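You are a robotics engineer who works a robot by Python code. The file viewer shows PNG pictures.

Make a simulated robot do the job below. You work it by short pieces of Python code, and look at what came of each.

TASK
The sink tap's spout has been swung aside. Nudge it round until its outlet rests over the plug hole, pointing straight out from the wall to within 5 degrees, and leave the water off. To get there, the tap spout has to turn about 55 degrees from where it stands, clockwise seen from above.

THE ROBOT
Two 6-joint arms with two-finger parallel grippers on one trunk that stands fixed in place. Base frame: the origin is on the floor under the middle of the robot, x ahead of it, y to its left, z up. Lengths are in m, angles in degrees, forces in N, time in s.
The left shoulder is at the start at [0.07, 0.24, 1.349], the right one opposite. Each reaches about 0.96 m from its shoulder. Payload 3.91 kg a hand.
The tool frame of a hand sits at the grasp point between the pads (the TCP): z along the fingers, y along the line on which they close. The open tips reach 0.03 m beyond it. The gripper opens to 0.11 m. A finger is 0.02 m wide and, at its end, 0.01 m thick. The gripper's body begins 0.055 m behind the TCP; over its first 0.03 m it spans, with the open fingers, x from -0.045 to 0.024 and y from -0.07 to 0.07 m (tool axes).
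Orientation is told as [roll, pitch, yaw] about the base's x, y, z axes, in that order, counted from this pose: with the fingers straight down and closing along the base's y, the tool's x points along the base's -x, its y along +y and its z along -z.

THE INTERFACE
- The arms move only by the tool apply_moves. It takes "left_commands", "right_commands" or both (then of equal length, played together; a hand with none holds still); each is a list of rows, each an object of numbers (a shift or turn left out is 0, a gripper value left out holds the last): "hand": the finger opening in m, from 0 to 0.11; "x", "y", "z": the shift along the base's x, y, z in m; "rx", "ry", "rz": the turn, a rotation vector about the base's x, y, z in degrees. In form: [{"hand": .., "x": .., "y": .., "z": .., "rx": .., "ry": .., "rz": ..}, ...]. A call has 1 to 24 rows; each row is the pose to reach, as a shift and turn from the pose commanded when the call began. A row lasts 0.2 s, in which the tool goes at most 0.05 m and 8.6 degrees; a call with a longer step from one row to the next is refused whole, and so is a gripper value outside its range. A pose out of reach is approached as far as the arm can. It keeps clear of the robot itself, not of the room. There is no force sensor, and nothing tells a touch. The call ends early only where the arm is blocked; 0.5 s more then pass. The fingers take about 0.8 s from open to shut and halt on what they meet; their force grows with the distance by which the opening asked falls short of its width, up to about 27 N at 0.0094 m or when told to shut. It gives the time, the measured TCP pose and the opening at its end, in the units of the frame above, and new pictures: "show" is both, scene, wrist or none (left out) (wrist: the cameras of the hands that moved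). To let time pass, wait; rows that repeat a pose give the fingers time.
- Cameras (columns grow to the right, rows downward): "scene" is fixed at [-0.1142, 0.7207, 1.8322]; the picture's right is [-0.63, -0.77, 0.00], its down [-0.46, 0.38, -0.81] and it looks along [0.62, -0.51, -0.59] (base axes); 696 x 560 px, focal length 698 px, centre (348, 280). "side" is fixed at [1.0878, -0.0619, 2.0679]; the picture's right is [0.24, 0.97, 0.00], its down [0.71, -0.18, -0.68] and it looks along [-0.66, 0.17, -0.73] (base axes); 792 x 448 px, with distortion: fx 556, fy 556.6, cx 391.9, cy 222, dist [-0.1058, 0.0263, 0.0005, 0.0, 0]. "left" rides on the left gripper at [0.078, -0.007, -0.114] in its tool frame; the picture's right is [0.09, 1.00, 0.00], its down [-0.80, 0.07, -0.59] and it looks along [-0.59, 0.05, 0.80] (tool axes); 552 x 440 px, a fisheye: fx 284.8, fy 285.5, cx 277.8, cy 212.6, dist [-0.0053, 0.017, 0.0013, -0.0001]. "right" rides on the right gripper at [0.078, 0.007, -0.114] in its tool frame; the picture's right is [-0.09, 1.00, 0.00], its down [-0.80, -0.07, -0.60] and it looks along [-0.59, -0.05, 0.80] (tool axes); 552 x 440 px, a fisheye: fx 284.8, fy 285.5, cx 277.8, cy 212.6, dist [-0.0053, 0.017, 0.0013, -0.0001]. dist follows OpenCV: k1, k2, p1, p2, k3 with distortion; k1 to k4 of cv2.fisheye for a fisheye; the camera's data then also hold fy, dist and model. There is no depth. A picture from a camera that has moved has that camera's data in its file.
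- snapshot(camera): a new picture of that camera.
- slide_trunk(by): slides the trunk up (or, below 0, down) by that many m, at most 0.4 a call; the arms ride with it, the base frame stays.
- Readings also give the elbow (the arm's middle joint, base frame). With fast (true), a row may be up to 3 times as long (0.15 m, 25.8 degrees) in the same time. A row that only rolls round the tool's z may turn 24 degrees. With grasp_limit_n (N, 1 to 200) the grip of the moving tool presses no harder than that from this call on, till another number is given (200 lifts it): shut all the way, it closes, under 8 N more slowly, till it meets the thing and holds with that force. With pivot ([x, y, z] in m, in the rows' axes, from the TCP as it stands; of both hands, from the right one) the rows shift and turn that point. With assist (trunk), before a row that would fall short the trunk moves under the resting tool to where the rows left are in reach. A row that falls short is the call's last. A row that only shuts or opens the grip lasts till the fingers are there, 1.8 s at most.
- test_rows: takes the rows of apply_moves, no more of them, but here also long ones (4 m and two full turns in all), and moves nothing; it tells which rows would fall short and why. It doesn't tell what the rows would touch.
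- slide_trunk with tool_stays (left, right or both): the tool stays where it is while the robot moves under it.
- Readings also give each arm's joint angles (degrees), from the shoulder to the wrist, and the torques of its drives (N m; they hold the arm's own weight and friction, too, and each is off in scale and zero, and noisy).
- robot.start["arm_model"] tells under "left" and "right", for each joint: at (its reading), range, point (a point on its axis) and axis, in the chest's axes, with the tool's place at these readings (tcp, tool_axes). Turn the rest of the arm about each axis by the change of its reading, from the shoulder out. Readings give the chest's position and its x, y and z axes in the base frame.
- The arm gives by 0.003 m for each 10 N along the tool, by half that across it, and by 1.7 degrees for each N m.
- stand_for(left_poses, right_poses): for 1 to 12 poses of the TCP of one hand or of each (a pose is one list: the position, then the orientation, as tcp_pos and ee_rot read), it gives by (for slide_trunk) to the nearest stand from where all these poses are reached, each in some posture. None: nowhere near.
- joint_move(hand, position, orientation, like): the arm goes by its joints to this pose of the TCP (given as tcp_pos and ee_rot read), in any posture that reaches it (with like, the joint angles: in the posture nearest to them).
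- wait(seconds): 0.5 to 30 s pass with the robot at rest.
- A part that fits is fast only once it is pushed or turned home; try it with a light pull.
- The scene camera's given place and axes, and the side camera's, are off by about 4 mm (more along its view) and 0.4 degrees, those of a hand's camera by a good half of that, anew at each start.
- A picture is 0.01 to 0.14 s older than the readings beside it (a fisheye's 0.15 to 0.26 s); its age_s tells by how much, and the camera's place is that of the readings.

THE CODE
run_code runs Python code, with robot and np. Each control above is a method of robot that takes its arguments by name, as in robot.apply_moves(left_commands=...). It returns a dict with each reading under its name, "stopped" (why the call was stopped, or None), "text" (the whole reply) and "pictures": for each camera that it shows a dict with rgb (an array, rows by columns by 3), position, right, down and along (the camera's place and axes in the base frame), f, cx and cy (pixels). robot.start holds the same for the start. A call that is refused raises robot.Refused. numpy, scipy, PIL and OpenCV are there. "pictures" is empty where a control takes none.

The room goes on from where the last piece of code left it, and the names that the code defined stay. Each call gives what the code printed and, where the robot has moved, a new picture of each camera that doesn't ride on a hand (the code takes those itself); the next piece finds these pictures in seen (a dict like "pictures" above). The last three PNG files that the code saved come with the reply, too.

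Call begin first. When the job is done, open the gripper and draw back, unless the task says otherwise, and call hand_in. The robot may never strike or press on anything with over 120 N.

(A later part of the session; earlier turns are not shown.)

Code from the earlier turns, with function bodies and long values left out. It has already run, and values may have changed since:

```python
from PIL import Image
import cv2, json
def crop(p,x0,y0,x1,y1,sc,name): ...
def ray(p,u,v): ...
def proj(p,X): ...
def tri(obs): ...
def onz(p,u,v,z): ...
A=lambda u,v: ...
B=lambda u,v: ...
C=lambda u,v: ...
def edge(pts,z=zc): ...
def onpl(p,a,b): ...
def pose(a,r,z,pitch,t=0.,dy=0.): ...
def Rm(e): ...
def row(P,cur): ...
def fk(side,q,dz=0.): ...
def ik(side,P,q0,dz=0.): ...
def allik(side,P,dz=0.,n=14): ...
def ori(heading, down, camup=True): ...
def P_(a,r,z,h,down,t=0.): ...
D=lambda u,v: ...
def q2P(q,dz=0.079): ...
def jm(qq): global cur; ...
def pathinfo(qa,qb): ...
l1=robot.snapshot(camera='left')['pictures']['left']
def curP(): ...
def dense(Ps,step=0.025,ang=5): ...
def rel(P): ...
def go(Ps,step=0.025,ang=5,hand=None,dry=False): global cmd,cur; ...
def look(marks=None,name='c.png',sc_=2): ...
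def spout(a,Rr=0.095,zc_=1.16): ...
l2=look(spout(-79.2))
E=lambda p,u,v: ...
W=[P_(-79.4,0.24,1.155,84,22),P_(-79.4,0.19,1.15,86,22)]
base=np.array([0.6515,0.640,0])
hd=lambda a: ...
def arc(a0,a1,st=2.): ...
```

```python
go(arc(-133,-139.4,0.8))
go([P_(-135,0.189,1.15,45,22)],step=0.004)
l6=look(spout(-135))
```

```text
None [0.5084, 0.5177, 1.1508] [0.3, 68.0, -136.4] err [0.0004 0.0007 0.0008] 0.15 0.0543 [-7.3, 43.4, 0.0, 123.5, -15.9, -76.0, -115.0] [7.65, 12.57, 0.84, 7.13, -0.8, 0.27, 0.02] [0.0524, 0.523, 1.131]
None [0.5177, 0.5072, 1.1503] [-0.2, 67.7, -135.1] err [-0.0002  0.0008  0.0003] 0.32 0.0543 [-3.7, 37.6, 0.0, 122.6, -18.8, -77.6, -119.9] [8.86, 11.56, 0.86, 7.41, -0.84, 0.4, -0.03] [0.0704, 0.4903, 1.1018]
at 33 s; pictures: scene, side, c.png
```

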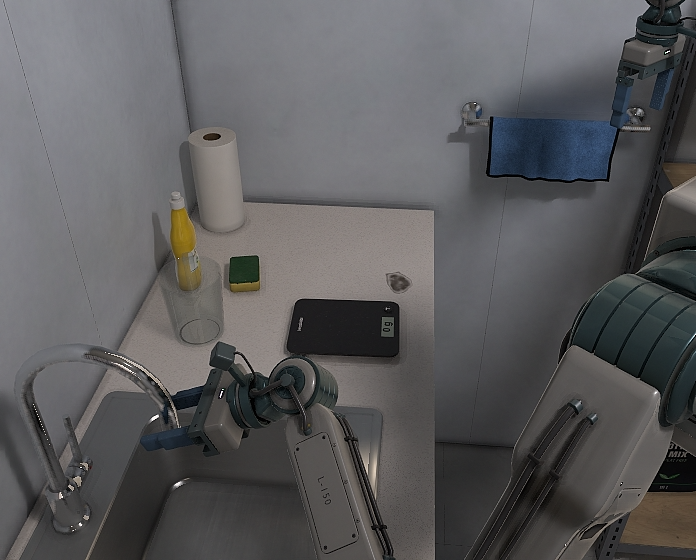

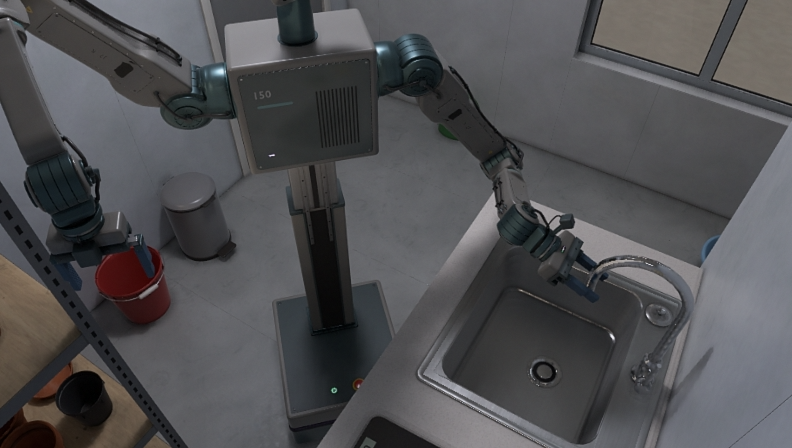

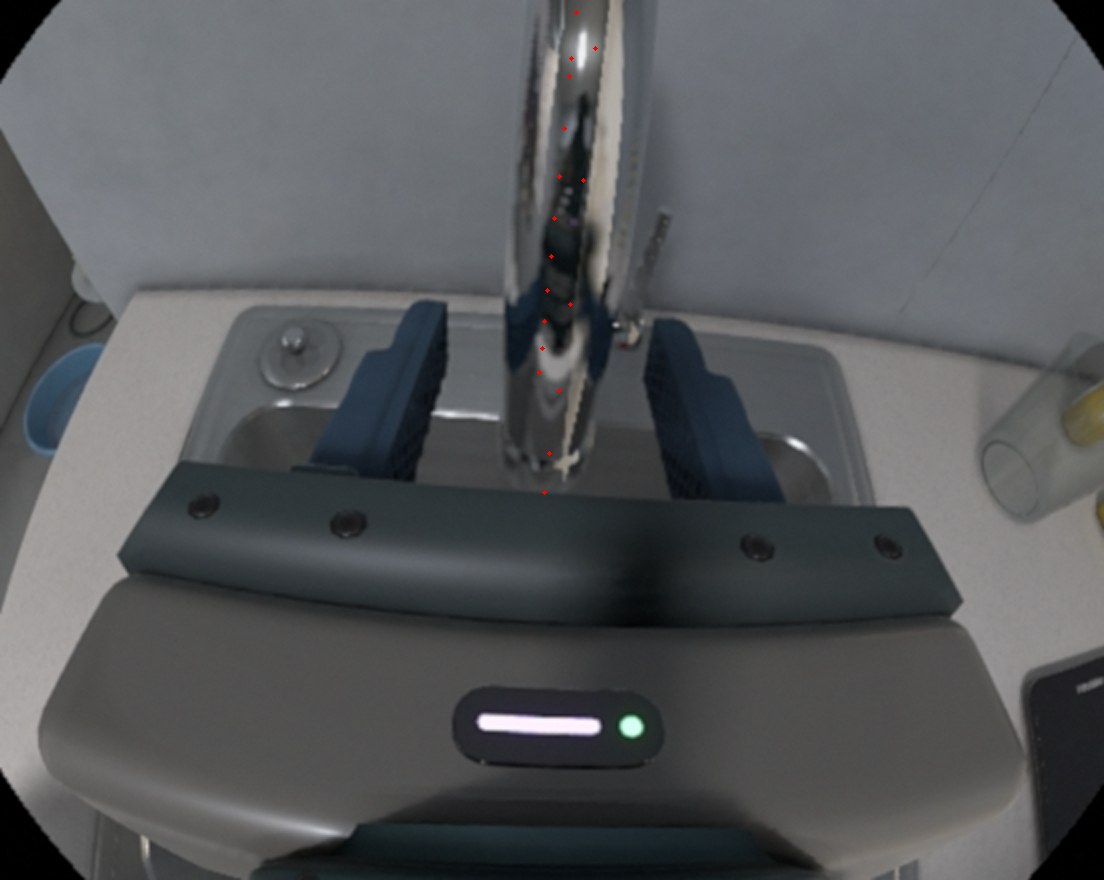

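```python
W=[P_(-135,0.29,1.18,45,24)]
go(W,dry=True)
cur=robot.apply_moves(left_commands=[{'hand':0.11}]*3)
go(W,step=0.015)
l7=look(spout(-135))
def fixed(cam,box,scl,name,marks):
    p=robot.snapshot(camera=cam)['pictures'][cam];x0,y0,x1,y1=box
    im=cv2.resize(p['rgb'][y0:y1,x0:x1],None,fx=scl,fy=scl,interpolation=cv2.INTER_CUBIC)
    for u_,v_ in proj(p,marks): cv2.circle(im,(int((u_-x0+.5)*scl),int((v_-y0+.5)*scl)),2,(255,0,0),-1)
    Image.fromarray(im).save(name);return p
sc2=fixed('scene',(0,270,260,560),3.5,'a.png',spout(-135));sd2=fixed('side',(480,240,760,448),4,'b.png',spout(-135))
```

```text
[0.504 0.492 1.156] [  -4.   36.    0.  126.  -20.  -80. -121.] 0.0 [0.06 0.48 1.1 ]
   [0.461 0.449 1.174] [  -7.   31.    0.  135.  -23.  -87. -127.] 0.0 [0.05 0.45 1.08]
   [0.446 0.435 1.18 ] [  -7.   28.    0.  138.  -25.  -89. -129.] 0.0 [0.04 0.43 1.07]
every row is in reach
None [0.4474, 0.4339, 1.1811] [0.4, 65.9, -134.8] err [ 0.001  -0.001   0.0011] 0.25 0.1098 [-7.8, 28.3, 0.0, 138.8, -24.6, -88.7, -128.8] [6.4, 7.9, 0.83, 7.65, -0.79, 0.39, 0.01] [0.0425, 0.4323, 1.0692]
at 37 s; pictures: scene, side, c.png, a.png, b.png
```

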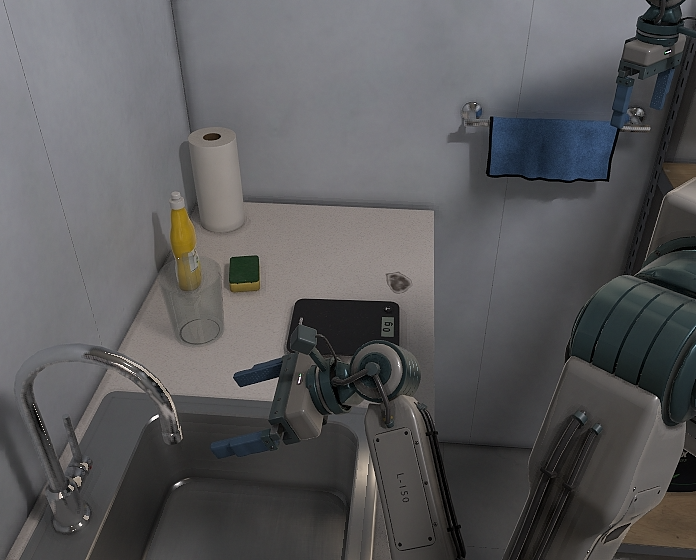

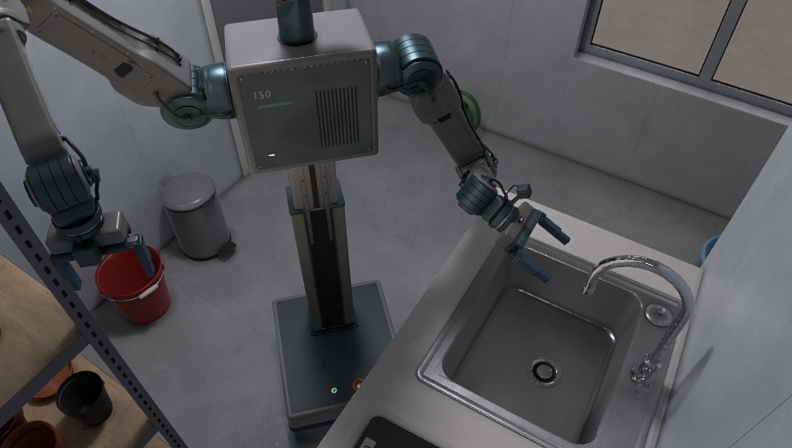

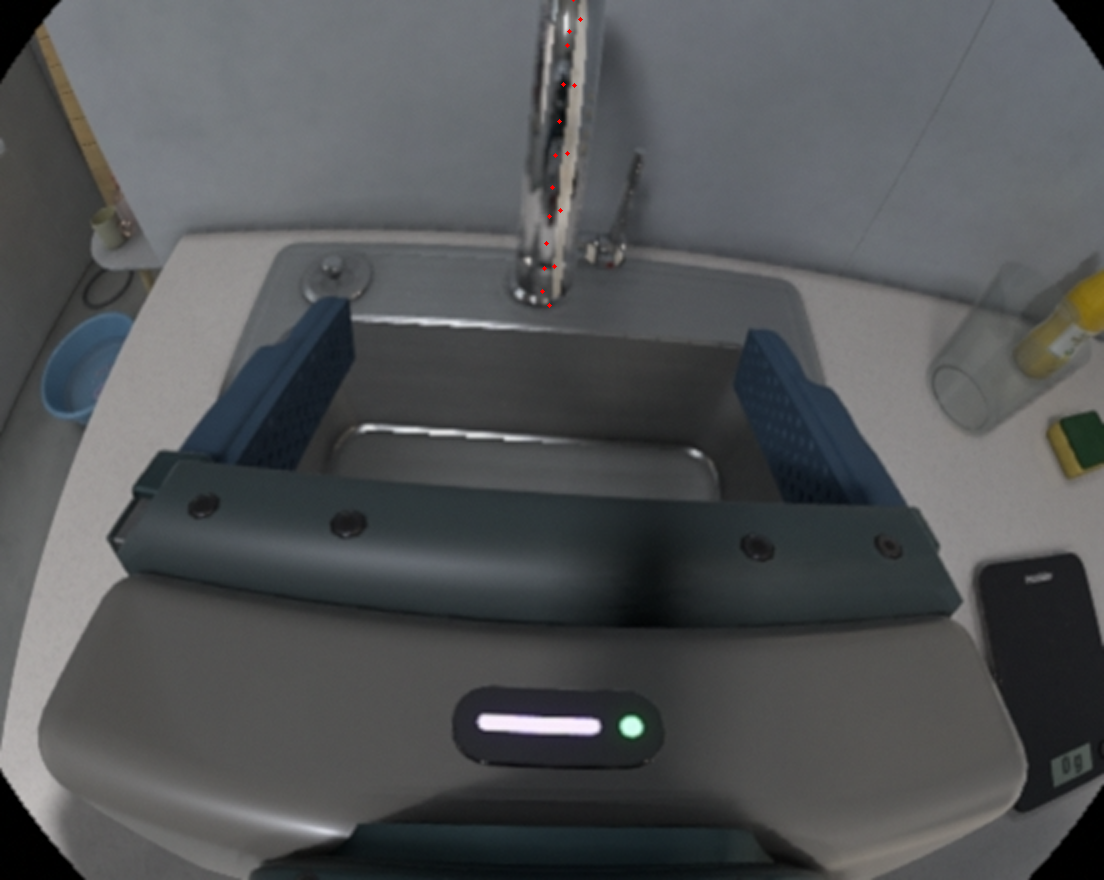

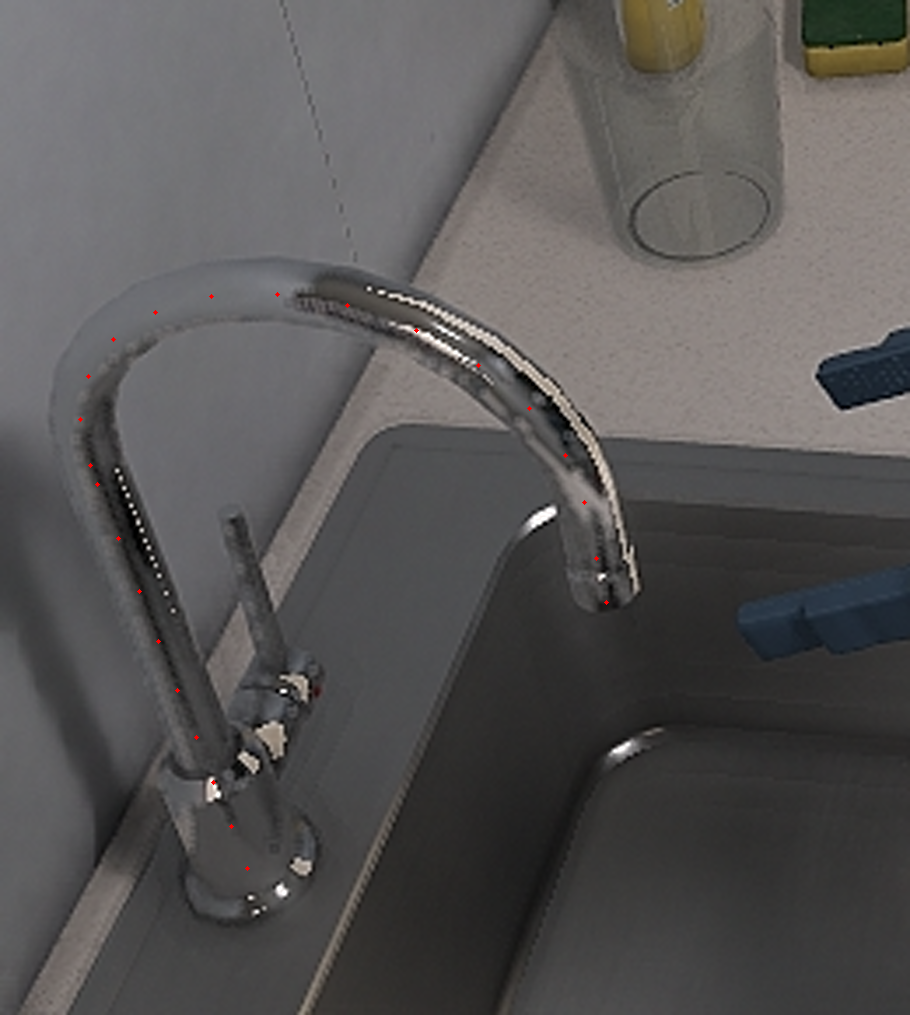

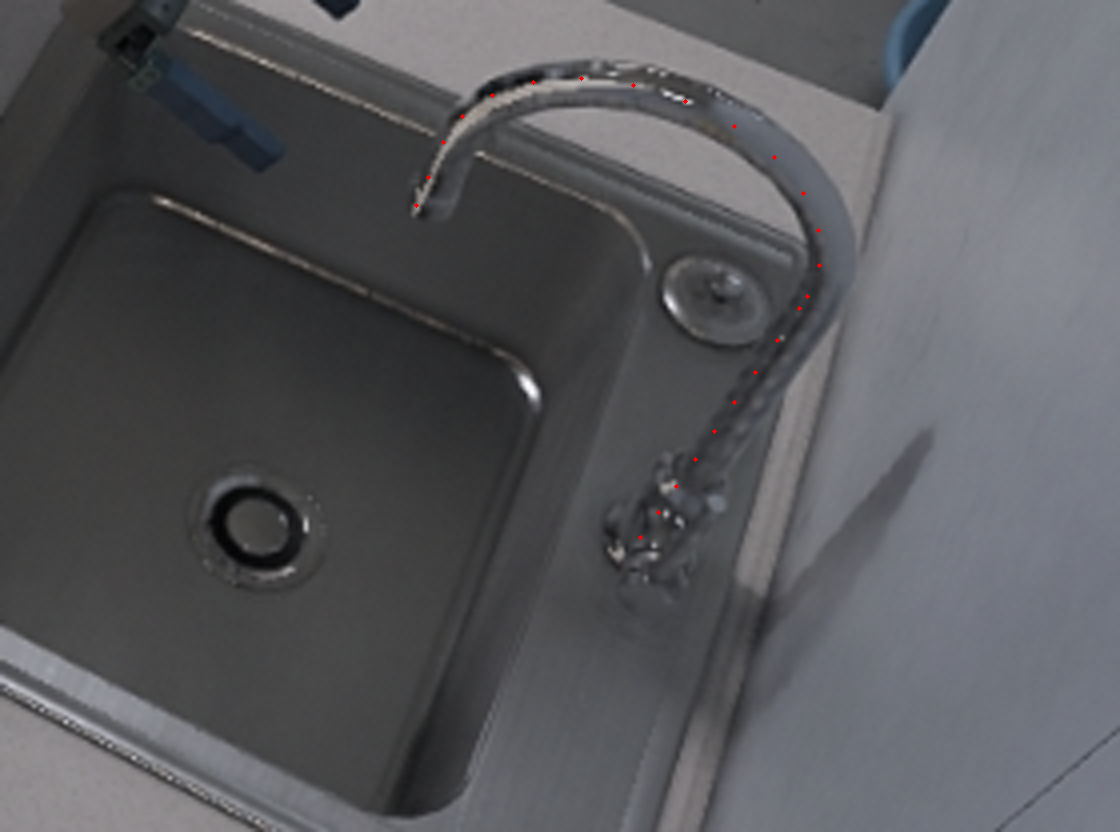

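```python
o,res=tri([A(604,594),B(431,205),E(l7,543,292)])
print('outlet',o,res,'heading',np.degrees(np.arctan2(o[1]-base[1],o[0]-base[0])).round(1),'off plug hole',(o[:2]-[0.5099,0.4963]).round(3))
W=[[0.46,0.36,1.21]+ori(25,20),[0.50,0.28,1.23]+ori(0,20)]
go(W,dry=True)
```

```text
outlet [0.5188 0.5093 1.1092] [0.0037, 0.0031, 0.0021] heading -135.4 off plug hole [0.009 0.013]
   [0.449 0.42  1.186] [  -8.   26.    0.  140.  -24.  -86. -133.] 0.0 [0.04 0.42 1.06]
   [0.457 0.375 1.204] [  -8.   21.    0.  143.  -20.  -78. -143.] 0.0 [0.04 0.39 1.05]
   [0.476 0.328 1.218] [  -5.   19.    0.  144.   -9.  -73. -154.] 0.0014 [0.05 0.37 1.04]
   [0.5  0.28 1.23] [  -1.   17.    0.  143.    6.  -71. -166.] 0.0 [0.08 0.36 1.04]
left hand would fall short: row 5, 6, 7 (row 5: joint 3 at its end (1 is at the shoulder); short by 0.008 m and 2.0 degrees; another posture of the arm reaches the last pose; with assist the robot looks for a place from which the rows are in reach)
at 37 s; pictures: scene, side
```

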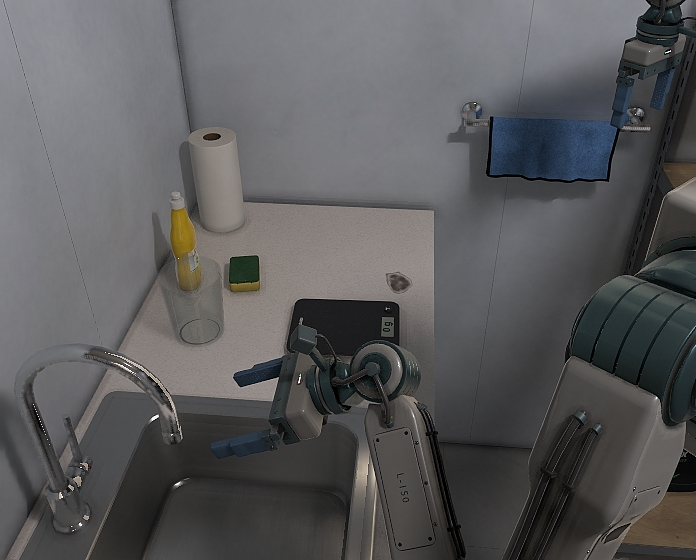

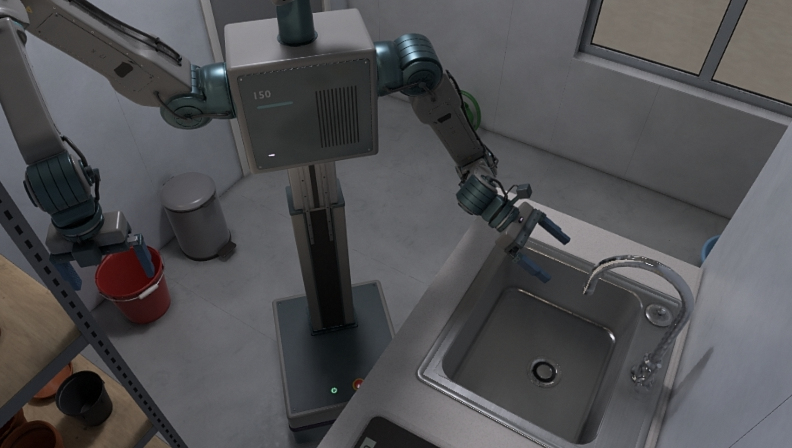

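```python
W=[[0.48,0.37,1.20]+ori(32,22),[0.54,0.28,1.23]+ori(12,20)]
D_=dense(W);t=robot.test_rows(left_commands=[rel(P) for P in D_])['text'];print(t)
if 'every row' in t: go(W,step=0.02,ang=4)
cur=robot.wait(seconds=2)
sc2=fixed('scene',(0,270,260,560),3.5,'a.png',spout(-135))
```

```text
every row is in reach
None [0.5409, 0.2799, 1.2317] [0.3, 70.1, -167.7] err [ 0.0009 -0.0001  0.0017] 0.14 0.1098 [5.4, 1.2, 0.0, 137.1, -11.2, -73.3, -171.3] [10.39, 0.65, 0.92, 7.71, -0.07, 0.74, 0.08] [0.1313, 0.2468, 1.0237]
at 42 s; pictures: scene, side, a.png
```

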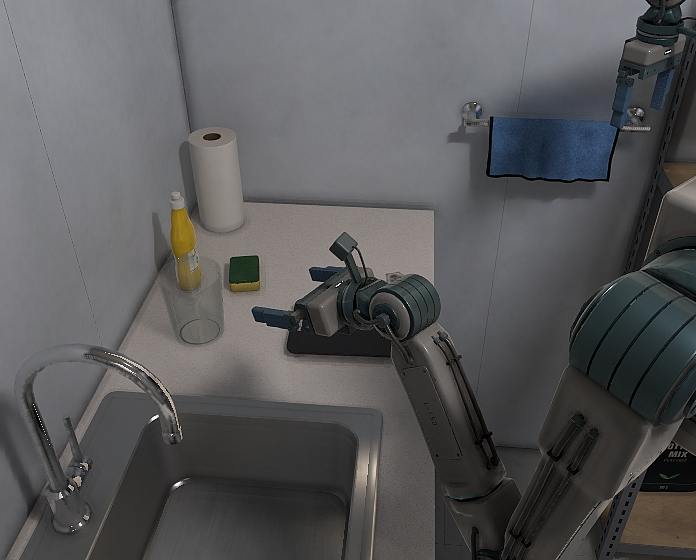

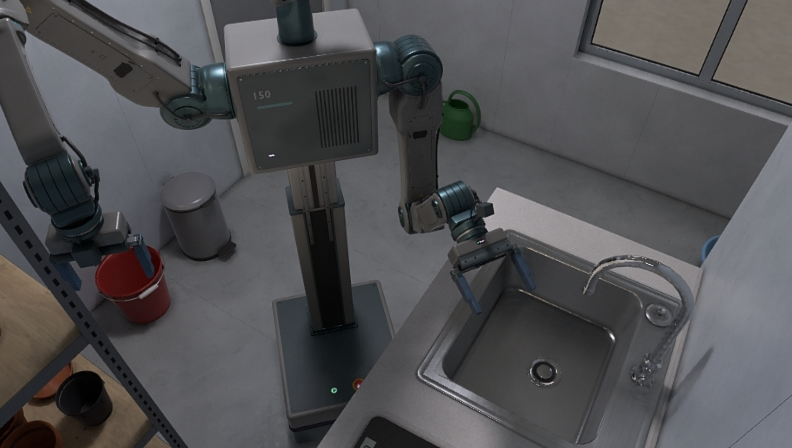

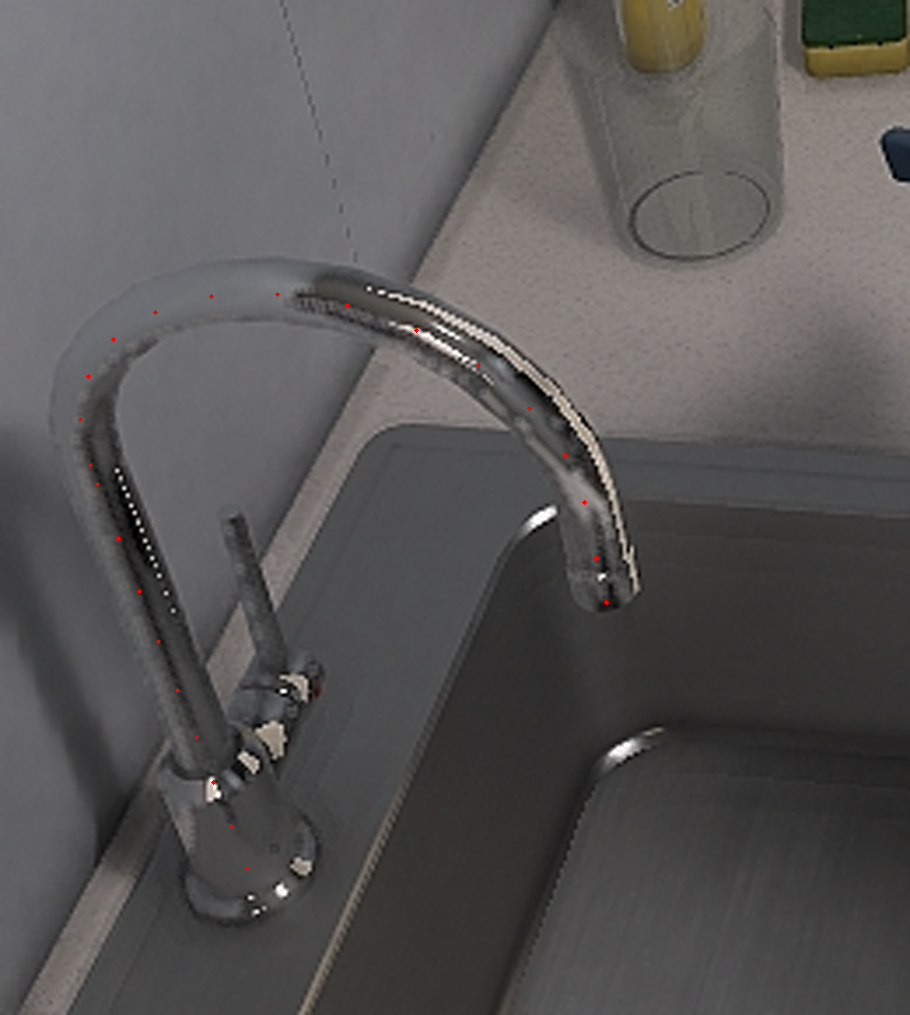

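Request:
hand_in()

```text
Handed in.
```

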